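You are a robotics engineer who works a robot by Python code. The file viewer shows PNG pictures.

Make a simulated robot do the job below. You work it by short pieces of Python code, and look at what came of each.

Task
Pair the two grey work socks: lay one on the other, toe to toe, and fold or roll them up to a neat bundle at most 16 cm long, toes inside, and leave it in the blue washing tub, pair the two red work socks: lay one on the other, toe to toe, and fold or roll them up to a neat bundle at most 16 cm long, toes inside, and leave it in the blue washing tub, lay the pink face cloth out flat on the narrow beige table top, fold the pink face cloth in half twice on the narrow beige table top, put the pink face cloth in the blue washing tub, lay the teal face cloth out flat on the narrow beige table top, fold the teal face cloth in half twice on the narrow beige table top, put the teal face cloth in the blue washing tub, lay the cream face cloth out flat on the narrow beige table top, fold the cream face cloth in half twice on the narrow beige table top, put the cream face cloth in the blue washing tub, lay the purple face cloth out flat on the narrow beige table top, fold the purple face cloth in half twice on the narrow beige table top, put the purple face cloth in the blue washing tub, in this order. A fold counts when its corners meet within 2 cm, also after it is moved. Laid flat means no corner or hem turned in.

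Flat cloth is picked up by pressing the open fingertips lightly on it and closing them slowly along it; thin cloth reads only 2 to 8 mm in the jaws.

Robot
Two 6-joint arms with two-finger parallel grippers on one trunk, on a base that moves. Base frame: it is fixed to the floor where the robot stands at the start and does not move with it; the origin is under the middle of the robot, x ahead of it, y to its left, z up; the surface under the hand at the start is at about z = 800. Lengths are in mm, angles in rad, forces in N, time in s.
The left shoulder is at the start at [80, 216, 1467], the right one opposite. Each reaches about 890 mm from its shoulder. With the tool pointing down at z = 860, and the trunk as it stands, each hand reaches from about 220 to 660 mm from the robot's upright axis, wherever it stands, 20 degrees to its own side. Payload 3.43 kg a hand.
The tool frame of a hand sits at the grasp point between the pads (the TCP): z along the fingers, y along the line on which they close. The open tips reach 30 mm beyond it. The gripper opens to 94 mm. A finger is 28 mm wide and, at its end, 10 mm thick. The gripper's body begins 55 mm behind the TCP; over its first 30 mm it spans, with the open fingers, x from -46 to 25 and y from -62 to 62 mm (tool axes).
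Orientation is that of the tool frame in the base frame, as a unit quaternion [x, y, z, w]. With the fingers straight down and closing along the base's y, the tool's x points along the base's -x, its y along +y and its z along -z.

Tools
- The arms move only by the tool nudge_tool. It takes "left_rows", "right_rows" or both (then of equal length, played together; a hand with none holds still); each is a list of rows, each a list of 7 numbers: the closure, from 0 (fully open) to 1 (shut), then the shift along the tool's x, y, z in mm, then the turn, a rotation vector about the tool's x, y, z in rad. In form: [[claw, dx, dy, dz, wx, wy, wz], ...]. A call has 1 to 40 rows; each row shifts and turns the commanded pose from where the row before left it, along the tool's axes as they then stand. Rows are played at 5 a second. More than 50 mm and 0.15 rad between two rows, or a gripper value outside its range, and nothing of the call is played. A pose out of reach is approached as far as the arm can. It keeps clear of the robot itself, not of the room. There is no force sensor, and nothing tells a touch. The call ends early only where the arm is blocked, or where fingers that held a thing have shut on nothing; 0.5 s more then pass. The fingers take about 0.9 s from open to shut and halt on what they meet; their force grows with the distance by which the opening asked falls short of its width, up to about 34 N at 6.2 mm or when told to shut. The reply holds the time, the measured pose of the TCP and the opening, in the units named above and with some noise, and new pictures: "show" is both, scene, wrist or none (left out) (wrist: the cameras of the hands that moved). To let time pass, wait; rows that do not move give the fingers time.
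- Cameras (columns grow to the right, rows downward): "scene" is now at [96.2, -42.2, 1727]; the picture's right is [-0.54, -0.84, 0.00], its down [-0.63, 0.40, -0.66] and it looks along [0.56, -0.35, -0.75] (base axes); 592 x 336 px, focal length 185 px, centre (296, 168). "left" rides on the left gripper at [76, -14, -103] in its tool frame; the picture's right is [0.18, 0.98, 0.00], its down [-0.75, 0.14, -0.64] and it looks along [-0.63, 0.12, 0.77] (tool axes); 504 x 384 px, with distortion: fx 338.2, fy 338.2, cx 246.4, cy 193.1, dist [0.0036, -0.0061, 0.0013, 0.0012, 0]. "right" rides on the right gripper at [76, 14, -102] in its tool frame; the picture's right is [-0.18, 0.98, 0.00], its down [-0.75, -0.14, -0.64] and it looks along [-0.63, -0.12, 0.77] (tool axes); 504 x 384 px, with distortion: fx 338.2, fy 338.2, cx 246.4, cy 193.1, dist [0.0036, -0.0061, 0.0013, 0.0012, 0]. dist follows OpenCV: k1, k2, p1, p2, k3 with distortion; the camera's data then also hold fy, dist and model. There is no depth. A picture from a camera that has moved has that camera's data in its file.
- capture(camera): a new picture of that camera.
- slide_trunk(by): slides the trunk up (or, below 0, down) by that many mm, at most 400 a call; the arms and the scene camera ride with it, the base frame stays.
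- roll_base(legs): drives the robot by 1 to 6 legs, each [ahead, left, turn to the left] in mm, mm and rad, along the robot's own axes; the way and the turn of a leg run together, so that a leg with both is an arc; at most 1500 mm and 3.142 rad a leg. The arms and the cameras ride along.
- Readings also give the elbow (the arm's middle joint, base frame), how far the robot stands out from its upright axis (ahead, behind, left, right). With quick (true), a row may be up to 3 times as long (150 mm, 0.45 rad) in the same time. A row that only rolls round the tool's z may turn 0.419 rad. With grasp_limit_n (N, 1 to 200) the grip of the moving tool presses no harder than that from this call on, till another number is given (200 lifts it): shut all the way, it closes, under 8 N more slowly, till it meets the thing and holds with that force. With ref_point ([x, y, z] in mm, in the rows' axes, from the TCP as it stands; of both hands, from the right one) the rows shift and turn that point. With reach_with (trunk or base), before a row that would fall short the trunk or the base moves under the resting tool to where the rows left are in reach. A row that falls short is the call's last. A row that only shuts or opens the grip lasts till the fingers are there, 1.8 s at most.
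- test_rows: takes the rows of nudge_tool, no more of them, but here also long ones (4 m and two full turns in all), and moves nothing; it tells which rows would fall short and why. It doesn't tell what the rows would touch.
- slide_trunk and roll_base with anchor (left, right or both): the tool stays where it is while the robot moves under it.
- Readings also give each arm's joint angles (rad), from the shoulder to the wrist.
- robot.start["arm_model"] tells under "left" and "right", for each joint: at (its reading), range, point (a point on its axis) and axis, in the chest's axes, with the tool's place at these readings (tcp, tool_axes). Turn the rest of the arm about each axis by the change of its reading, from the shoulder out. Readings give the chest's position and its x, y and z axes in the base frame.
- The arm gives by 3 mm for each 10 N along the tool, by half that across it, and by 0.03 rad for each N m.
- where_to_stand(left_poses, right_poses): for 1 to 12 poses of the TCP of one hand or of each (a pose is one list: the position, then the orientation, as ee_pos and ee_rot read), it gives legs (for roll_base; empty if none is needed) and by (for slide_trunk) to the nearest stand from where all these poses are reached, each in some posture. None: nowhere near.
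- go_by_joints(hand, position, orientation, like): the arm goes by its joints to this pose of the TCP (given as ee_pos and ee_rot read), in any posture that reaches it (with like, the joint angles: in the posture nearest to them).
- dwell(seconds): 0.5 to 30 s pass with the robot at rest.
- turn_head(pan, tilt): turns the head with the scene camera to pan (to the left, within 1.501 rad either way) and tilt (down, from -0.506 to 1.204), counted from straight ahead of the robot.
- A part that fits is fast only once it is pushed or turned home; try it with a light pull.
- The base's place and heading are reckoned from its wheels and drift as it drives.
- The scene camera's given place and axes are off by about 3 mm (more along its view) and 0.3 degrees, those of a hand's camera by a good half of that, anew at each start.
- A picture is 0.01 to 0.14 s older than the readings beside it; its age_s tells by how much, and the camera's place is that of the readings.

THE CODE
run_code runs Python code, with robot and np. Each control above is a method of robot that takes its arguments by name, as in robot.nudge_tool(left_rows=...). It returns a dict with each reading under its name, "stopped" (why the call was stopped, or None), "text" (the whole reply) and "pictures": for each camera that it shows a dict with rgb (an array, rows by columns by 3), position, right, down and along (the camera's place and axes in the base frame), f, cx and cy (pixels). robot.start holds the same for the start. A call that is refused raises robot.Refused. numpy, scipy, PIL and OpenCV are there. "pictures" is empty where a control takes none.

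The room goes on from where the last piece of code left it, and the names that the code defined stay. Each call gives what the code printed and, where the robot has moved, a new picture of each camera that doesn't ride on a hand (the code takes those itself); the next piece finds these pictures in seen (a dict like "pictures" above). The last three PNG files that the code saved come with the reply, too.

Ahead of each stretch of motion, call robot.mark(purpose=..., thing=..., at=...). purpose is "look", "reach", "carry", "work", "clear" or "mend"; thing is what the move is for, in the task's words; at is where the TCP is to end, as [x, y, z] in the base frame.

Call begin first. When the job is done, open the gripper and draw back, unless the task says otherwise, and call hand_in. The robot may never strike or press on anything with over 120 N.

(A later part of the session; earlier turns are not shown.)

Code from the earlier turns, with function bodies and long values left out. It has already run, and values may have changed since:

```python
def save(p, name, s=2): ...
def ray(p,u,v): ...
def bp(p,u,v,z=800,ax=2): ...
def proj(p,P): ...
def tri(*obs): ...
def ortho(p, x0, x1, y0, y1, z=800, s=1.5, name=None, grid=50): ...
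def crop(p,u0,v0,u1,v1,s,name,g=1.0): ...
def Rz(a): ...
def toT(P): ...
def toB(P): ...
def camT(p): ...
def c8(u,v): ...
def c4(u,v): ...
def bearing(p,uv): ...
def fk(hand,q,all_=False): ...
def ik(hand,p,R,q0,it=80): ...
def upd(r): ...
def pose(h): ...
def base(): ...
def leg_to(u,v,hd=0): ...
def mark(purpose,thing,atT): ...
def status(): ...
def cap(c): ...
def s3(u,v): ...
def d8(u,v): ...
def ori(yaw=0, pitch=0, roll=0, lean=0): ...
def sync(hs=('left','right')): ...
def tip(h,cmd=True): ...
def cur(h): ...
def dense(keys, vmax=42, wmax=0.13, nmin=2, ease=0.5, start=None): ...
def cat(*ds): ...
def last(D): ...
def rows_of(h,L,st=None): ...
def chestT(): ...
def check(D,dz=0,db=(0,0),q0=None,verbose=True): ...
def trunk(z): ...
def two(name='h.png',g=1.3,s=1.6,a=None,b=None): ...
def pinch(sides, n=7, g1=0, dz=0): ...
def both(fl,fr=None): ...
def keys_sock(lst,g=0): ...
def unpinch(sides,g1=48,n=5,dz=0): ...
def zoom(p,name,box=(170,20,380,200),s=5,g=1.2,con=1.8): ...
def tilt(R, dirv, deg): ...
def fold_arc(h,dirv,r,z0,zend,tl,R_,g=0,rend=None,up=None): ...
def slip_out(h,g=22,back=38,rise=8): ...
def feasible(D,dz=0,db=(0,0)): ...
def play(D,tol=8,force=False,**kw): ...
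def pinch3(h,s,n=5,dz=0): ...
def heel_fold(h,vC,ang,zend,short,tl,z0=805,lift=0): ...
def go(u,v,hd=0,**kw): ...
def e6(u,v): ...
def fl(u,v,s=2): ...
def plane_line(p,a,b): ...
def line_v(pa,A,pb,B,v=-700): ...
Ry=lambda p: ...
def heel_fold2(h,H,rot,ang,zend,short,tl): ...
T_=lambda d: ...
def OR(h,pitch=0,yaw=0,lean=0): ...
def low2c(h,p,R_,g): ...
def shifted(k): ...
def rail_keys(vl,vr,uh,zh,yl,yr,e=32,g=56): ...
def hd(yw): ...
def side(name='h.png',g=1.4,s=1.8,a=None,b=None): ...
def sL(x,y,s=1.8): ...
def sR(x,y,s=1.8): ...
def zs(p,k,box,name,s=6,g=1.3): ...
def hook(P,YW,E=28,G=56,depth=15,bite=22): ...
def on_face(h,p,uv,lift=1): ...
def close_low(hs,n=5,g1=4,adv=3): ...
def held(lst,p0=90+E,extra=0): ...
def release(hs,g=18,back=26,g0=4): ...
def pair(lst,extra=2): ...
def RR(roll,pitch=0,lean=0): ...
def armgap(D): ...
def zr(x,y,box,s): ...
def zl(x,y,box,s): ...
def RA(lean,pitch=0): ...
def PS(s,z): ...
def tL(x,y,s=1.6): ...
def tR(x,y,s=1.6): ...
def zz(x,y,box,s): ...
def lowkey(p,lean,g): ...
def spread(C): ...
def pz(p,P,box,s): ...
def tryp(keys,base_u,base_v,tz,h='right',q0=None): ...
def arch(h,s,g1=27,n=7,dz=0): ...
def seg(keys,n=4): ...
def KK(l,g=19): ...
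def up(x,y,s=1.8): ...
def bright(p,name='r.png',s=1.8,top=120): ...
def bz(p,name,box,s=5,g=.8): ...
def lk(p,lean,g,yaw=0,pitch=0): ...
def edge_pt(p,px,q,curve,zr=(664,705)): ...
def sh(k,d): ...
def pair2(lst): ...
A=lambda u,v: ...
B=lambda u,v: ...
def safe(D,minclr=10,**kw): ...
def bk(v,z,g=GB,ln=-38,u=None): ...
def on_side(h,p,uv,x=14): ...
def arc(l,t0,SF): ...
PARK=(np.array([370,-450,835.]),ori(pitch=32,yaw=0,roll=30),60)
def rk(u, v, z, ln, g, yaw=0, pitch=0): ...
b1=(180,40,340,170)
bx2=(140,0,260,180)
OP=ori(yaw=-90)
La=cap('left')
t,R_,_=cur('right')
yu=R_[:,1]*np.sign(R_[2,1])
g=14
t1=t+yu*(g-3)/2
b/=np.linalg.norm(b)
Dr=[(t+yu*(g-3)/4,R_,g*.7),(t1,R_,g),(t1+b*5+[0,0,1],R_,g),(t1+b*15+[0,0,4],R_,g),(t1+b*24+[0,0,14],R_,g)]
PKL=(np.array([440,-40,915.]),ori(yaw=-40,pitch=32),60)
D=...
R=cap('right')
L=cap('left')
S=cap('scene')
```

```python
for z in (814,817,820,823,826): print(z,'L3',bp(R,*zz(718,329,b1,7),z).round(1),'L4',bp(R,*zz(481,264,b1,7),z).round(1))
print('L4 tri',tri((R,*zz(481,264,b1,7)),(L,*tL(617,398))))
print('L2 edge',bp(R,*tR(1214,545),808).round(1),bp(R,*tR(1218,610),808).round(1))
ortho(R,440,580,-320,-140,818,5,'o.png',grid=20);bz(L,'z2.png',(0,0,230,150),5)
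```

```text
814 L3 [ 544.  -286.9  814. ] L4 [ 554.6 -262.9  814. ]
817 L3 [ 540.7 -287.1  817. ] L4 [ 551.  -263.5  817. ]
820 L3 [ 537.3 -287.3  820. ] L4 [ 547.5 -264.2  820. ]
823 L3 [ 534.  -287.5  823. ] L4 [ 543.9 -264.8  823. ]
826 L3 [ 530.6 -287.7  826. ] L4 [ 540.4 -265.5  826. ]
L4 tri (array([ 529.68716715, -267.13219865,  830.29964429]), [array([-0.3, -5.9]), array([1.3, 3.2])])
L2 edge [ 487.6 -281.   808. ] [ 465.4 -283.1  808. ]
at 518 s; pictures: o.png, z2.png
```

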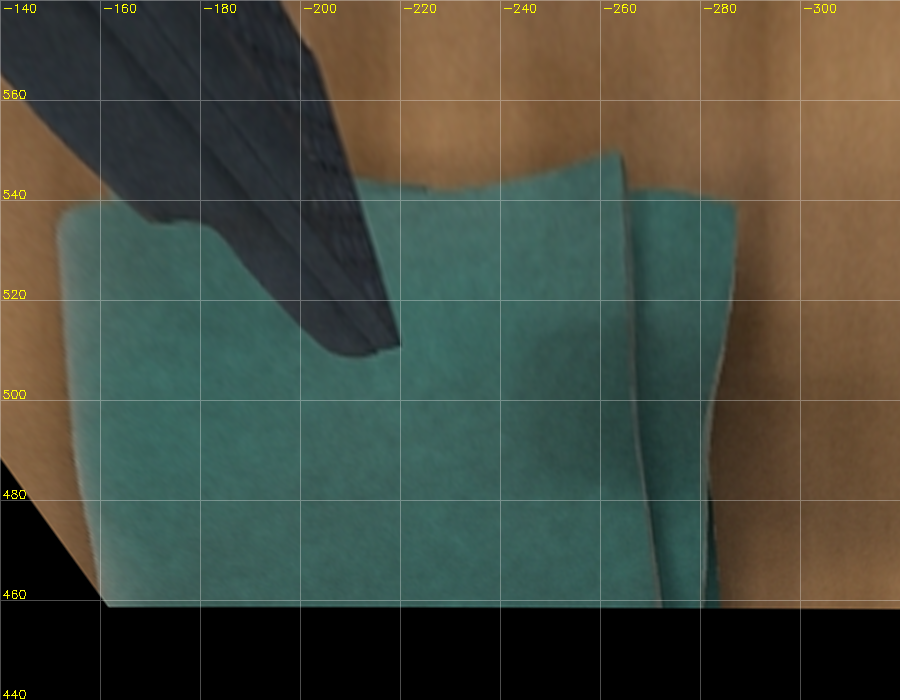

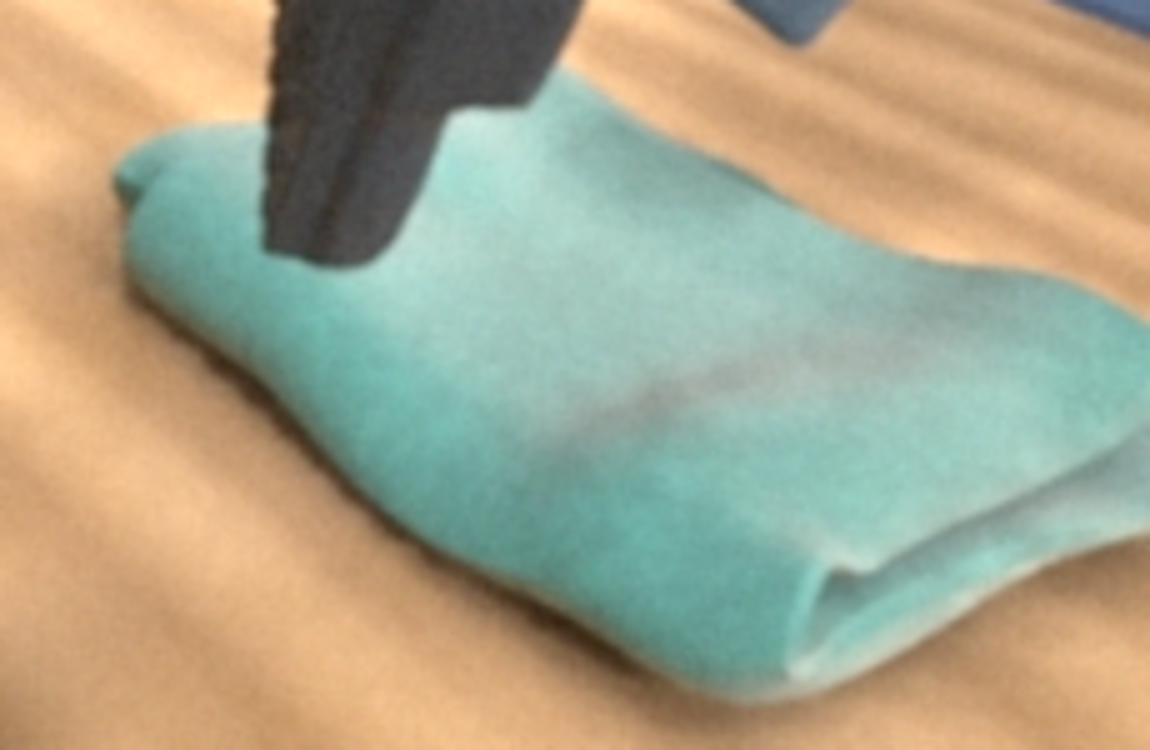

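```python
def ak(u,v,z,ln,g,yaw=0,pitch=0):
    # inner edge of the left (+v) fingertip at (u,v,z)
    R_=ori(yaw=yaw,lean=ln,pitch=pitch);return (np.array([u,v,z],float)-R_[:,1]*g/2,R_,g)
mark('mend','teal face cloth',(528,-286,840))
D=dense({'right':[ak(520,-268,848,16,34,-2,4),ak(528,-271,828,20,24,-4),ak(528,-272.5,813.5,20,24,-4)]},vmax=[30,16,8])
safe(D);Ra=cap('right');bz(Ra,'z.png',(130,60,400,260),4)
```

```text
right 8 rows; ik err max 0.0 @ 7 clear (66, 'table', 20) @ 7 dq 0.1 
  qmin [-0.35 -0.04  0.    1.5  -0.01 -1.66  0.19] qmax [-0.14  0.16  0.    1.94  0.34 -1.58  0.27]
armgap (161, 0)
right tip [ 527.2 -284.4  809.2] err [-0.1 -0.7 -0.2] 0.004 gap 25.9 t 520.3
at 520 s; pictures: scene, z.png
```

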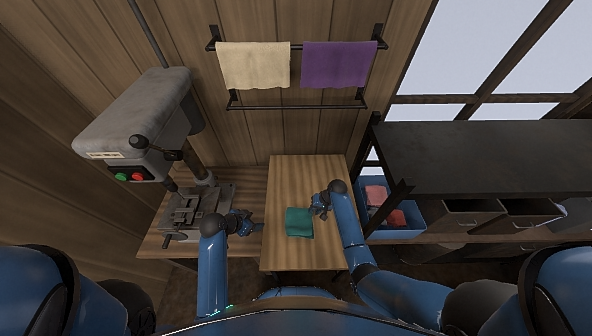

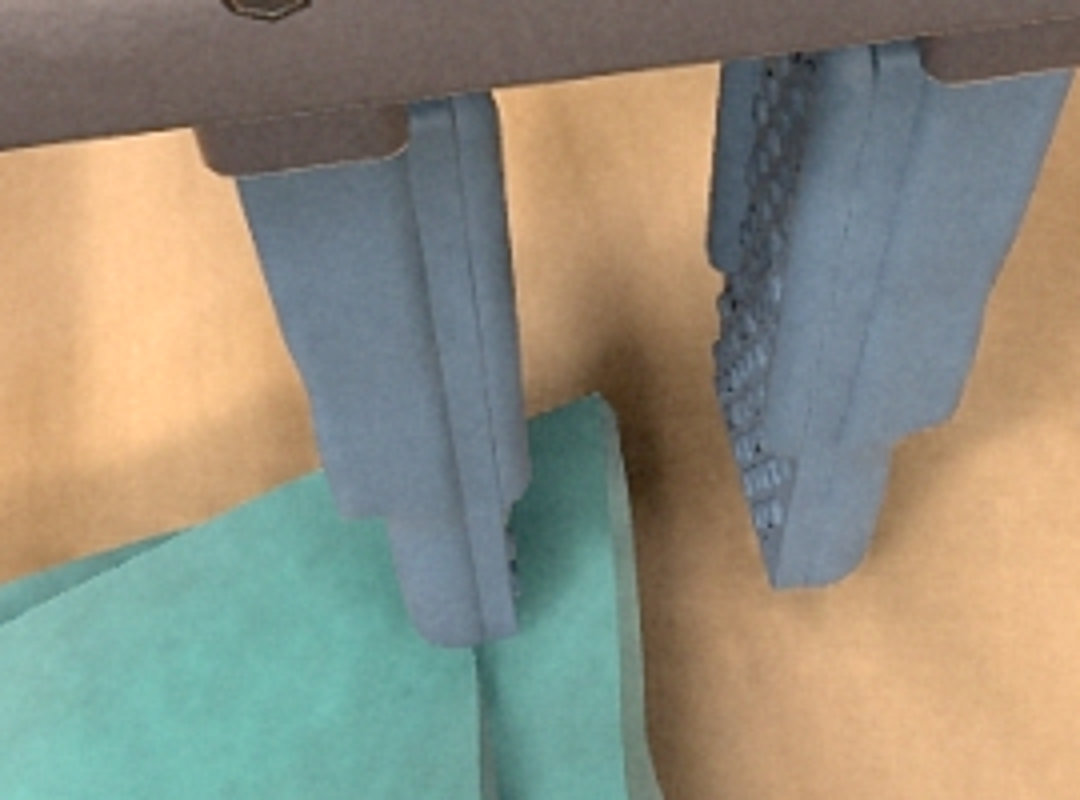

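```python
Ls=[]
for f in(.25,.5,.75,1,1):
    g_=24+(4-24)*f;k=ak(528,-271.5,813.5+.5*f,20,g_,-4);Ls.append((k[0],k[1],g_ if f<1 else 0))
play({'right':Ls});Ra=cap('right')
D={'right':[ak(528,-271.5,814.5,20,12,-4),ak(528,-271.5,815,20,20,-4),ak(528,-272,822,20,22,-4)]}
D=cat(D,dense({'right':[ak(522,-268,848,16,40,0,4),(np.array([495,-275,868.]),ori(yaw=8,pitch=17),92)]},start=last(D),vmax=30))
safe(D);R=cap('right');R1=R;two(a=Ra,b=R);bz(R,'z.png',b1,7)
```

```text
right tip [ 527.5 -273.9  813.6] err [-0.4 -0.6  0.3] 0.005 gap 2.9 t 521.6
right 8 rows; ik err max 0.0 @ 1 clear (68, 'table', 20) @ 1 dq 0.12 
  qmin [-0.41 -0.02  0.    1.5  -0.08 -1.67  0.22] qmax [-0.15  0.17  0.    1.91  0.34 -1.59  0.26]
armgap (145, 7)
right tip [ 494.3 -275.2  867.3] err [-0.8 -0.4 -0.7] 0.005 gap 91.8 t 523.6
at 524 s; pictures: scene, h.png, z.png
```

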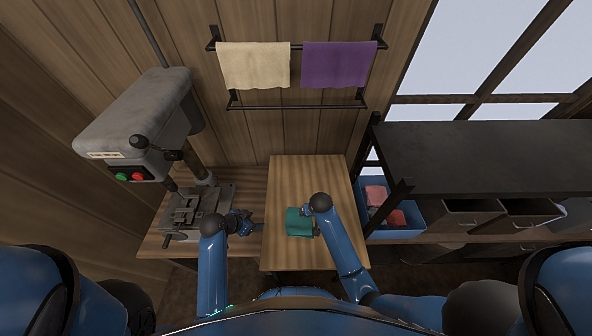

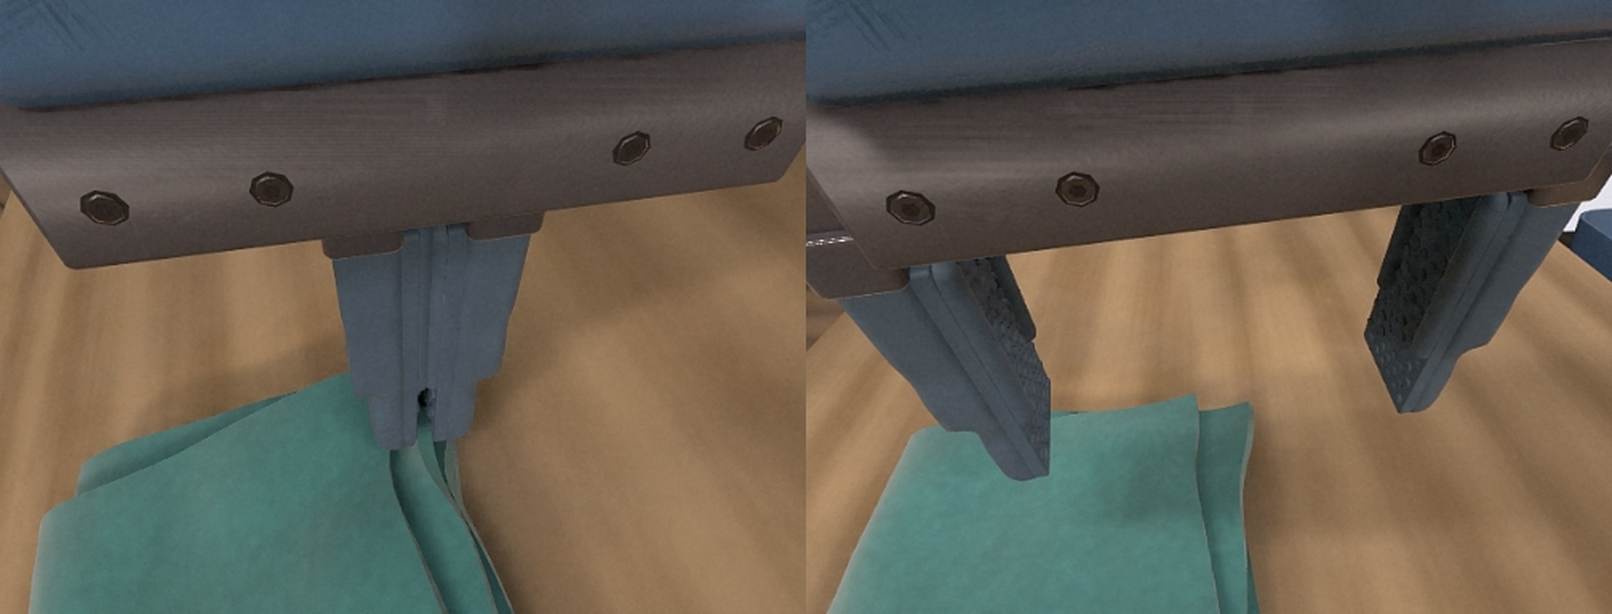

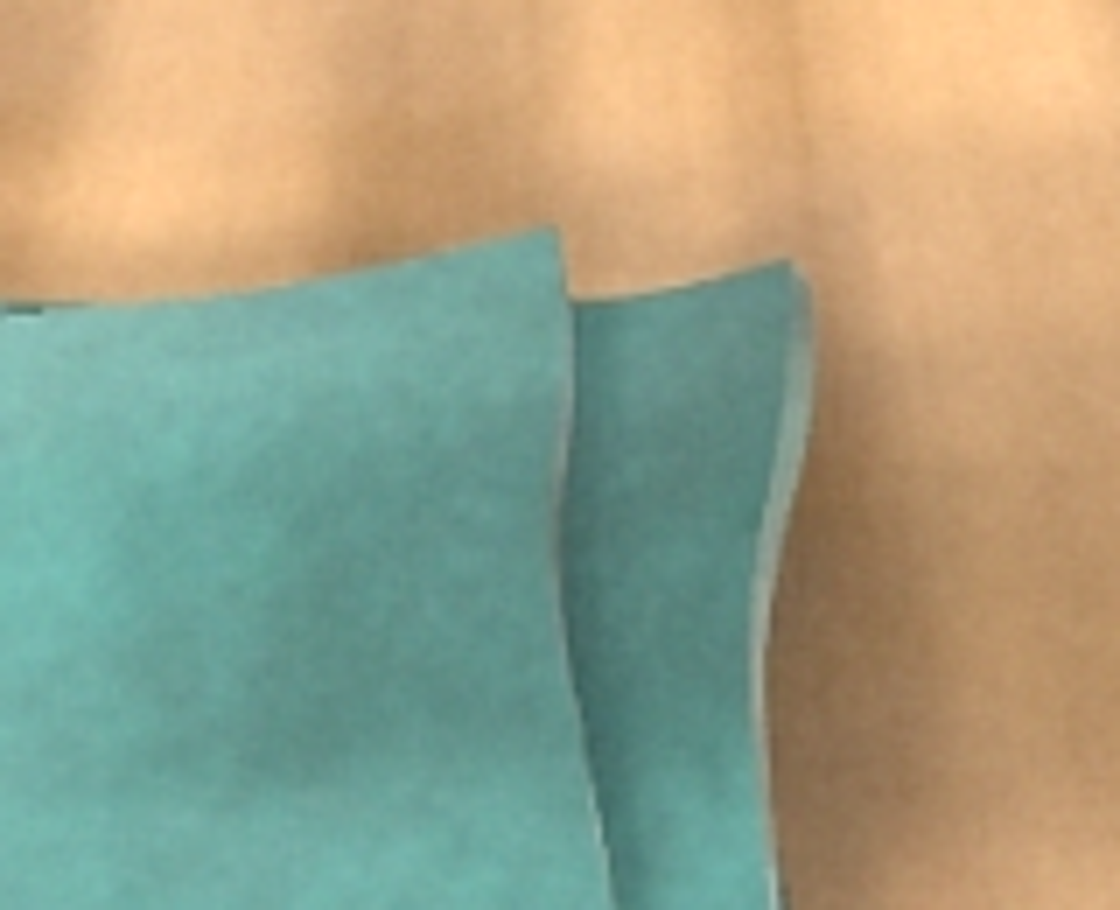

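```python
for z in (817,820,823,826): print(z,'L3',bp(R,*zz(795,263,b1,7),z).round(1),'L4',bp(R,*zz(555,226,b1,7),z).round(1))
S=cap('scene');ortho(S,380,580,-320,-100,815,4,'o.png')
def pk(u,v,z,ln,g,yaw=0,pitch=0): return rk(u,v,z,ln,g,yaw,pitch)
U=468
ks=[rk(U,-178,812.5,-14,38,2),(np.array([U,-150,870.]),ori(lean=-8,pitch=3),14),(np.array([U,-80,930.]),ori(lean=5,pitch=8),14),(np.array([U,-112,898.]),ori(lean=20,pitch=3),14),(np.array([U,-162,854.]),ori(lean=32),14),(np.array([U,-212,818.]),ori(lean=44),14),(np.array([U,-250,835.]),ori(lean=44),30)]
D={'left':seg(ks,3)};check(D)
print(armgap({'left':D['left'],'right':[PARK]*len(D['left'])}))
```

```text
817 L3 [ 544.4 -288.2  817. ] L4 [ 551.7 -265.8  817. ]
820 L3 [ 541.2 -288.   820. ] L4 [ 548.4 -266.   820. ]
823 L3 [ 538.1 -287.8  823. ] L4 [ 545.1 -266.2  823. ]
826 L3 [ 534.9 -287.6  826. ] L4 [ 541.8 -266.4  826. ]
left 19 rows; ik err max 12.4 @ 9 clear (34, 'table', 20) @ 15 dq 0.28 
  qmin [-0.87  0.04  0.    0.55 -0.52 -2.01  0.26] qmax [-0.31  0.7   0.    2.08  0.23 -1.62  0.88]
(40, 18)
at 524 s; pictures: o.png
```

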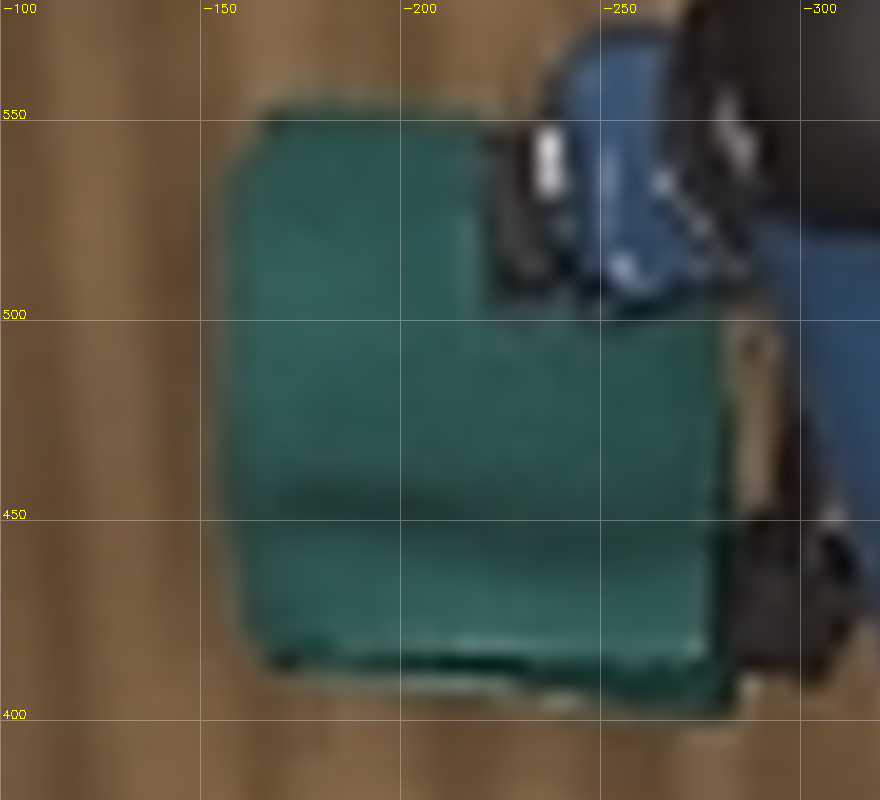

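```python
U=472;PF=10
ks=[rk(U,-184,815,-14,38,2,PF),(np.array([U+5,-150,870.]),ori(lean=-8,pitch=PF),14),(np.array([U+10,-80,930.]),ori(lean=5,pitch=PF),14),(np.array([U+10,-112,898.]),ori(lean=20,pitch=PF),14),(np.array([U+10,-162,854.]),ori(lean=32,pitch=PF),14),(np.array([U+10,-212,818.]),ori(lean=44,pitch=PF),14),(np.array([U+10,-250,835.]),ori(lean=44,pitch=PF),30)]
D={'left':seg(ks,3)};check(D);assert feasible(D)<1.5
mark('mend','teal face cloth',(468,-160,840))
D=dense({'left':[rk(U-8,-165,865,-12,46,-12,16),rk(U,-183,835,-14,38,2,PF),rk(U,-184,815.5,-14,38,2,PF)],'right':[((440,-345,868),ori(pitch=25,yaw=6,roll=10),80),((392,-415,850),ori(pitch=30,yaw=2,roll=24),66),PARK]},vmax=[38,30,16])
safe(D);La=cap('left')
Ls=[]
for f in(.2,.4,.6,.8,1,1):
    g_=38+(14-38)*f;k=rk(U,-184,815+2.5*f*f,-14,g_,2,PF);Ls.append((k[0],k[1],g_ if f<1 else 0))
play({'left':Ls});L=cap('left');two(a=La,b=L)
```

```text
left 19 rows; ik err max 0.0 @ 14 clear (30, 'table', 26) @ 15 dq 0.24 
  qmin [-0.9  -0.05  0.    0.74 -0.64 -1.96  0.25] qmax [-0.32  0.59  0.    2.06  0.15 -1.46  0.83]
left 12 rows; ik err max 0.0 @ 1 clear (71, 'table', 30) @ 11 dq 0.24 
  qmin [-0.36 -0.29  0.    1.76  0.15 -1.56 -0.62] qmax [ 0.05 -0.05  0.    2.23  0.35 -1.46  0.43]
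right 12 rows; ik err max 0.0 @ 7 clear (54, 'post', 20) @ 11 dq 0.16 
  qmin [-0.41 -0.62  0.    1.93 -0.09 -1.59 -0.77] qmax [ 0.21 -0.04  0.    2.21  0.13 -1.02  0.24]
armgap (89, 3)
left tip [ 470.6 -165.5  811.3] err [-0.8  0.1  0.3] 0.009 gap 37.8 t 526.5
right tip [ 369.2 -450.5  833.1] err [-0.7 -0.6 -1.8] 0.003 gap 59.0 t 526.5
left tip [ 470.9 -178.   817.3] err [-1.1 -0.7  1.4] 0.012 gap 7.2 t 527.9
at 528 s; pictures: scene, h.png
```

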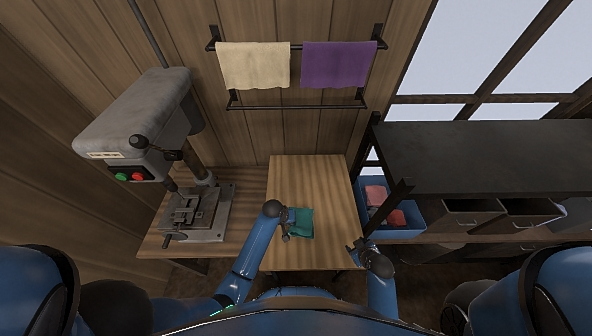

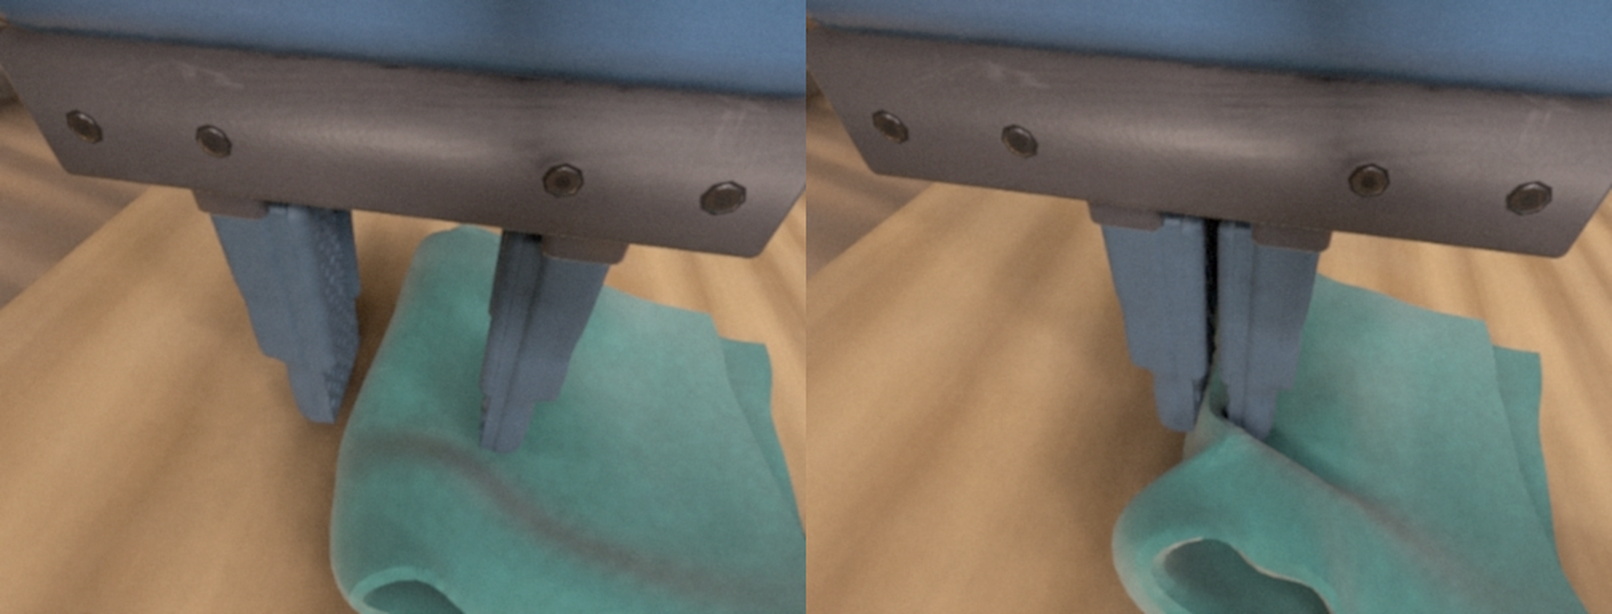

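```python
S=cap('scene');R=cap('right');bz(L,'z.png',(130,0,380,200),4);crop(S,280,195,322,245,18,'c.png',1.3)
```

```text
at 528 s; pictures: z.png, c.png
```

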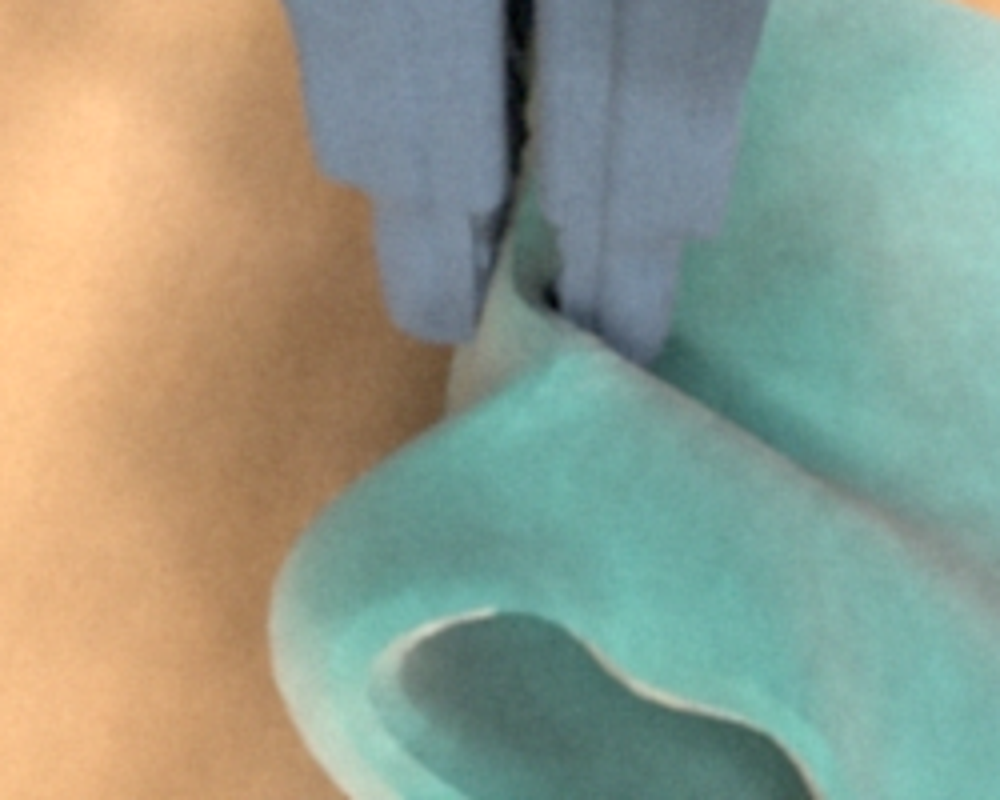

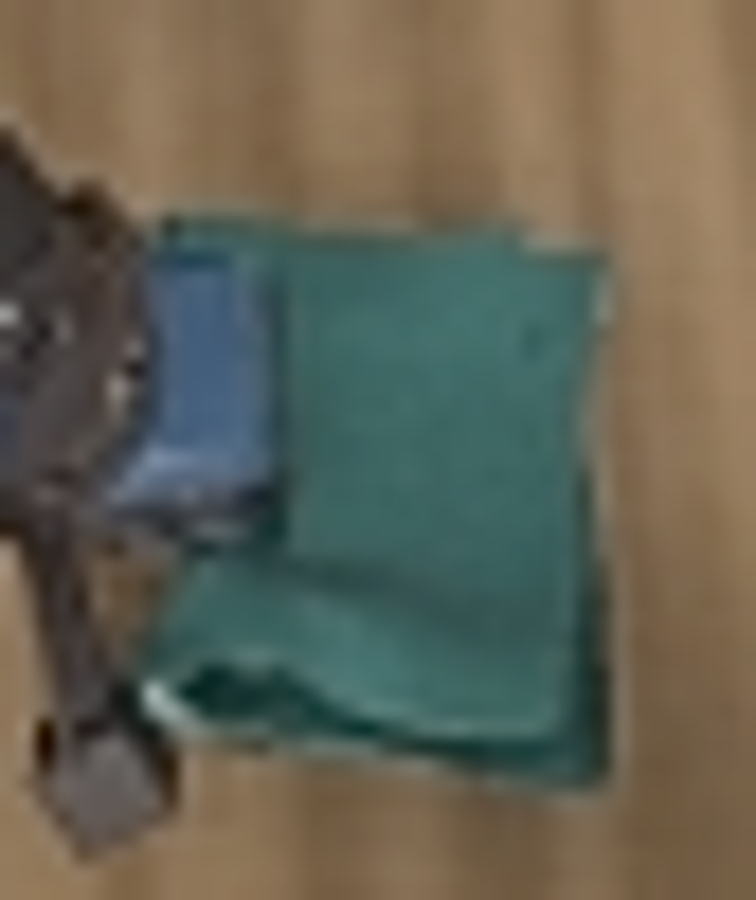

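```python
D={'left':[rk(U,-184,819,-14,22,2,PF),rk(U,-187,823,-13,38,2,PF),rk(U+2,-196,826,-11,54,2,8),rk(U+4,-200,820,-9,58,2,6),rk(U+4,-200,812.5,-9,58,2,5)]}
safe(D);La=cap('left')
Ls=[]
for f in(.15,.3,.45,.6,.75,.9,1,1):
    g_=58+(15-58)*f;k=rk(U+4,-200,812+3*max(0,f-.6)/.4,-9-5*f,g_,2,5);Ls.append((k[0],k[1],g_ if f<1 else 0))
play({'left':Ls});L=cap('left');two(a=La,b=L)
```

```text
left 5 rows; ik err max 0.0 @ 0 clear (76, 'table', 30) @ 0 dq 0.06 
  qmin [-0.4  -0.04  0.    1.68  0.1  -1.58  0.44] qmax [-0.38  0.04  0.    1.78  0.15 -1.47  0.46]
armgap (193, 3)
left tip [ 474.3 -172.   809.7] err [-0.8 -0.5  1.7] 0.007 gap 58.3 t 529.3
left tip [ 475.1 -192.7  814.9] err [-0.9 -0.1  1.7] 0.01 gap 9.7 t 531.3
at 531 s; pictures: scene, h.png
```

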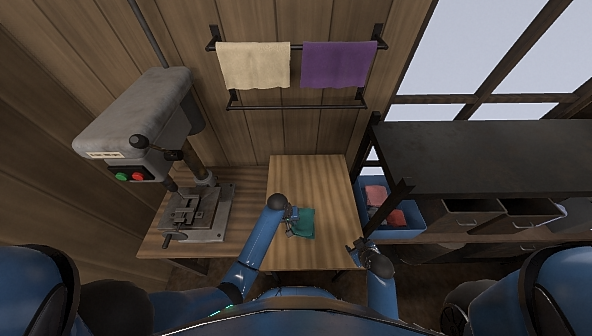

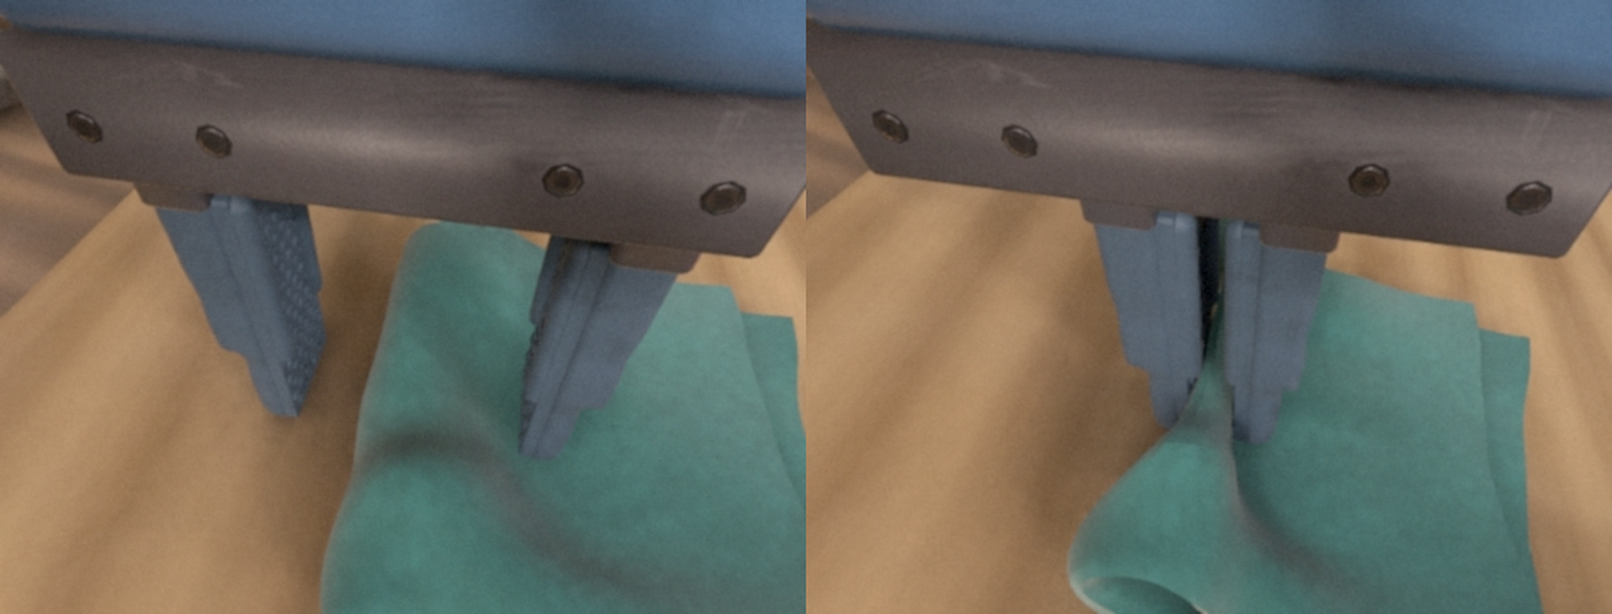

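```python
D=dense({'left':[((477,-198,850),ori(lean=-10,pitch=6,yaw=2),0),((482,-180,900),ori(lean=-3,pitch=8,yaw=1),0),((486,-130,918),ori(lean=0,pitch=8),0),((486,-85,916),ori(lean=4,pitch=8),0)]},vmax=26)
safe(D);L=cap('left');S=cap('scene');R=cap('right');two();crop(S,250,185,322,245,14,'c.png',1.3)
```

```text
left 9 rows; ik err max 0.0 @ 1 clear (89, 'table', 30) @ 0 dq 0.09 
  qmin [-0.49  0.05  0.    1.71 -0.12 -1.95  0.26] qmax [-0.31  0.11  0.    1.99  0.16 -1.57  0.53]
armgap (177, 1)
left tip [485.  -85.4 916.2] err [-1.2 -0.4  0.2] 0.007 gap 9.0 t 533.6
at 534 s; pictures: scene, h.png, c.png
```

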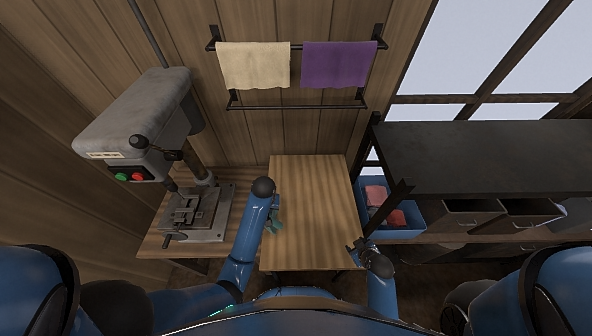

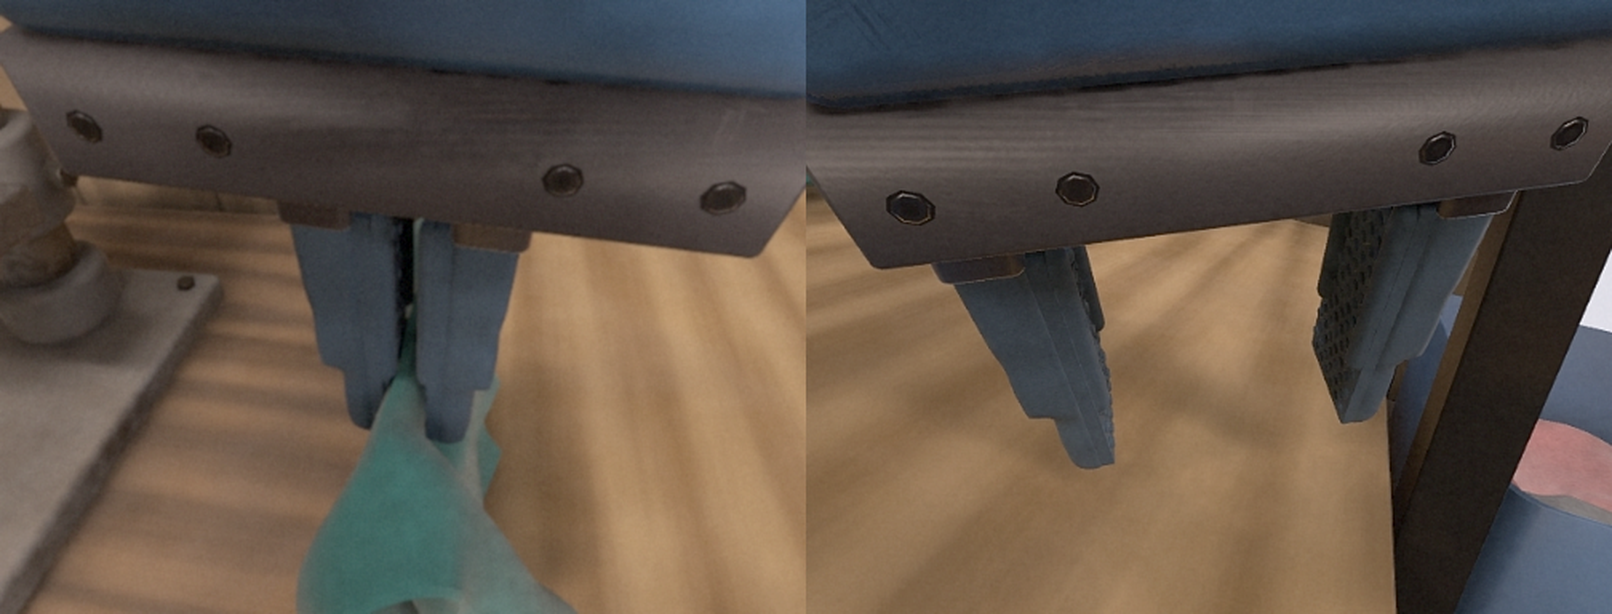

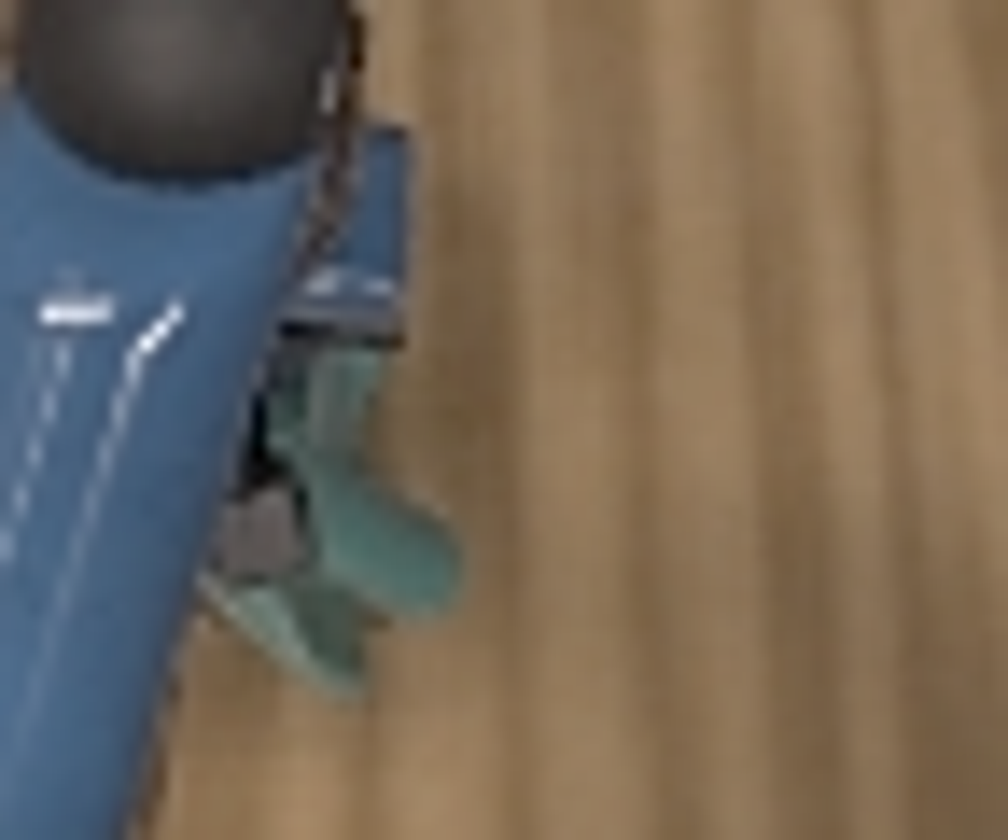

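```python
D=dense({'left':[((486,-100,914),ori(lean=22,pitch=9),0),((486,-122,905),ori(lean=42,pitch=9),0)]},vmax=26)
safe(D);L=cap('left');S=cap('scene');R=cap('right');two();crop(S,250,185,322,245,14,'c.png',1.3)
```

```text
left 7 rows; ik err max 10.3 @ 6 clear (121, 'table', 26) @ 6 dq 0.12 
  qmin [-0.7   0.07  0.    1.53 -0.75 -2.01  0.27] qmax [-0.35  0.25  0.    1.98 -0.18 -1.96  0.38]
armgap (162, 6)
Traceback (most recent call last):
  File "code244", line 2, in <module>
    safe(D);L=cap('left');S=cap('scene');R=cap('right');two();crop(S,250,185,322,245,14,'c.png',1.3)
    ~~~~^^^
  File "code207", line 11, in safe
    assert 'every row' in tr,tr
           ^^^^^^^^^^^^^^^^^
AssertionError: left hand would fall short: row 6 (row 6: joint 5 at its end (1 is at the shoulder); short by 11.0 mm and 0.105 rad; the last pose is in reach with the trunk moved by 50.0 mm; with reach_with the robot looks for a place from which the rows are in reach)
at 535 s; pictures: scene
```

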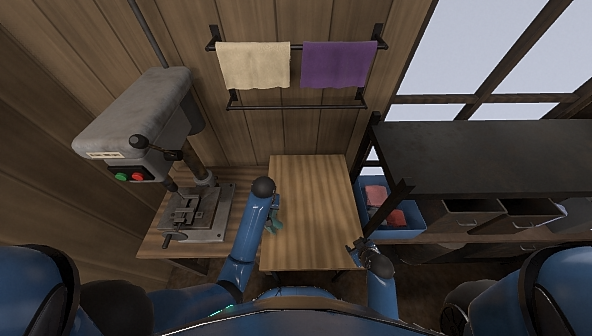

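```python
YF=-12;dF=np.array([np.sin(np.radians(YF)),-np.cos(np.radians(YF)),0]);P0=np.array([500,-85,0.])
def fk_(s,z,ln,pt=9,g=0): return (P0+dF*s+[0,0,z],ori(yaw=YF,lean=ln,pitch=pt),g)
D=dense({'left':[((492,-98,914),ori(lean=20,pitch=9,yaw=-8),0),fk_(36,904,42)]},vmax=26)
D2=dense({'left':[fk_(62,880,44,8),fk_(95,850,45,7),fk_(120,830,45,6),fk_(135,819,45,6)]},vmax=20,start=last(D));check(cat(D,D2))
safe(D);L=cap('left');S=cap('scene');R=cap('right');two();crop(S,250,185,322,245,14,'c.png',1.3)
```

```text
left 15 rows; ik err max 0.0 @ 5 clear (31, 'table', 26) @ 14 dq 0.11 
  qmin [-0.9   0.07  0.    0.98 -0.77 -1.95  0.17] qmax [-0.35  0.42  0.    1.98 -0.17 -1.82  0.62]
left 7 rows; ik err max 0.0 @ 5 clear (120, 'table', 26) @ 6 dq 0.11 
  qmin [-0.72  0.07  0.    1.63 -0.77 -1.95  0.17] qmax [-0.35  0.17  0.    1.98 -0.17 -1.93  0.24]
armgap (158, 6)
left tip [ 492.1 -121.7  903.7] err [-0.7 -1.5 -0.4] 0.012 gap 9.0 t 537.0
at 537 s; pictures: scene, h.png, c.png
```

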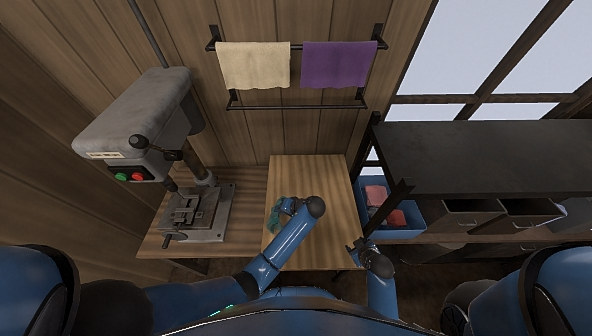

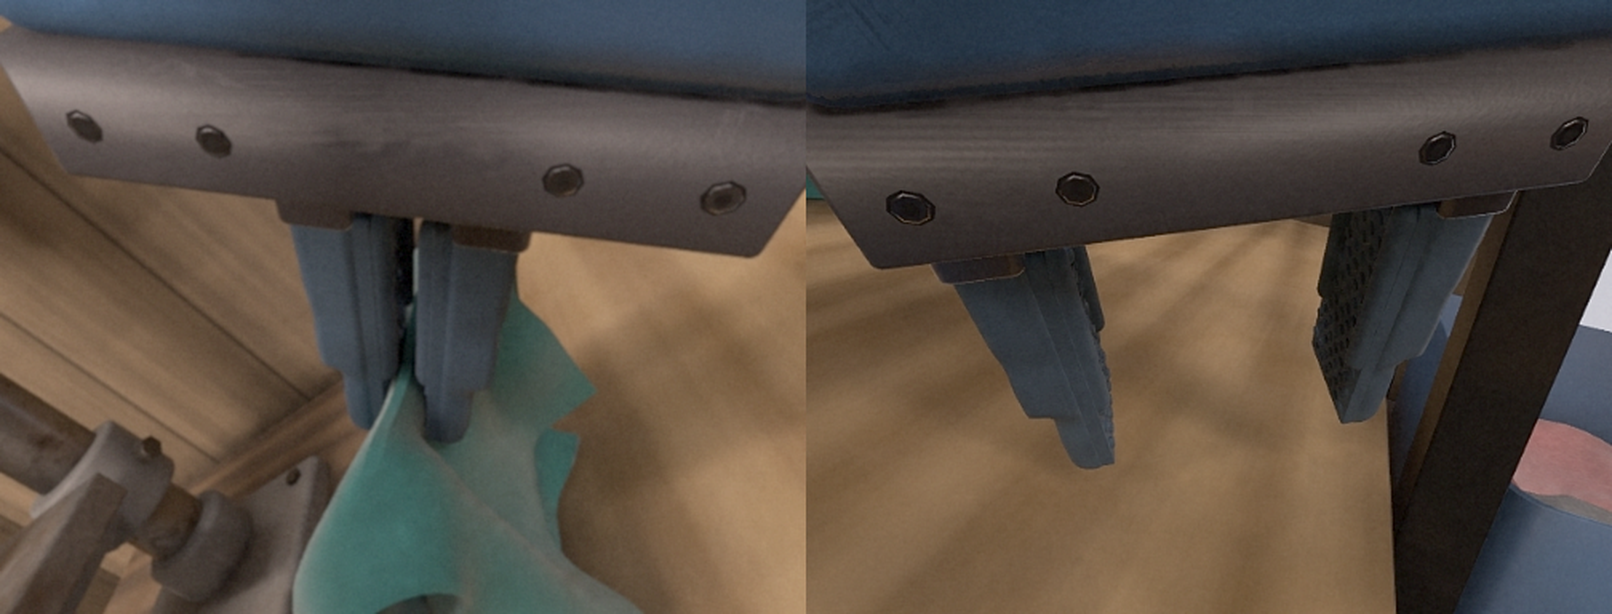

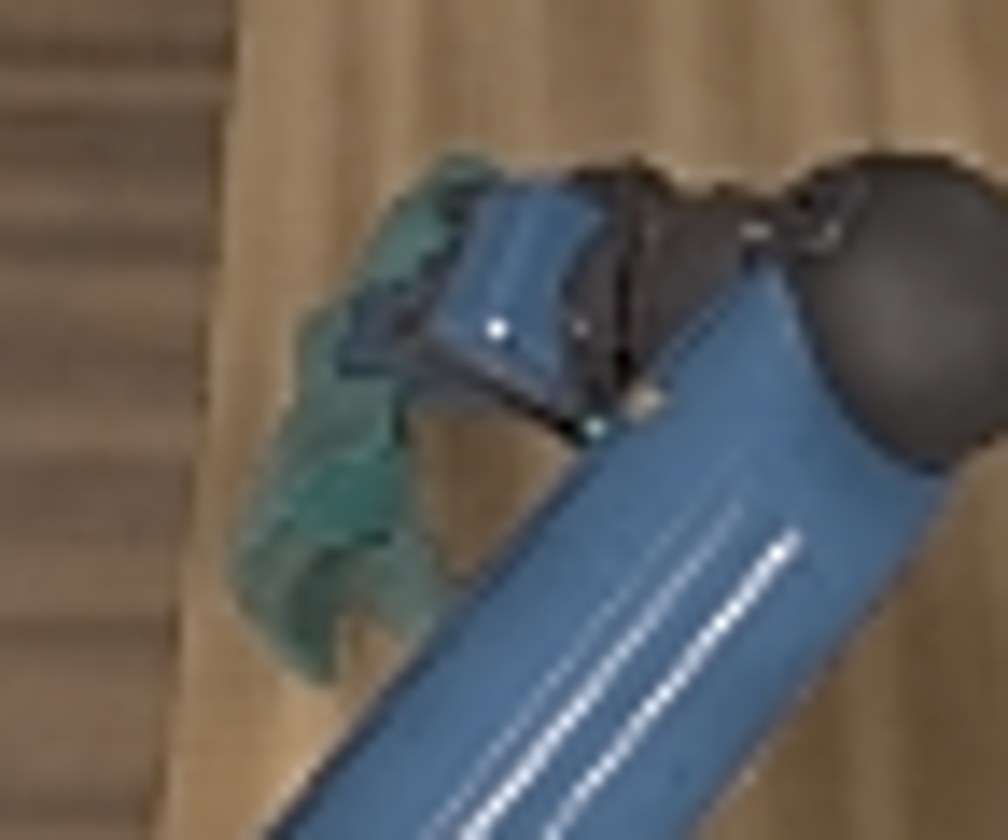

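```python
P0=np.array([520,-18,0.])
D=dense({'left':[fk_(45,905,36),fk_(2,895,32),fk_(0,862,36),fk_(40,852,42,8),fk_(95,836,45,7),fk_(150,824,45,6),fk_(178,819,45,6)]},vmax=[30,30,24,22,24,24,16])
safe(D);L=cap('left');S=cap('scene');R=cap('right');two();ortho(S,380,620,-280,-30,815,3.5,'o.png')
```

```text
left 15 rows; ik err max 0.0 @ 3 clear (31, 'table', 26) @ 14 dq 0.1 
  qmin [-0.85  0.05  0.    1.06 -0.77 -1.91 -0.01] qmax [-0.39  0.37  0.    1.82 -0.59 -1.68  0.57]
armgap (66, 14)
left tip [ 482.2 -192.6  819.1] err [-1.  -0.5  0. ] 0.008 gap 9.0 t 540.4
at 540 s; pictures: scene, h.png, o.png
```

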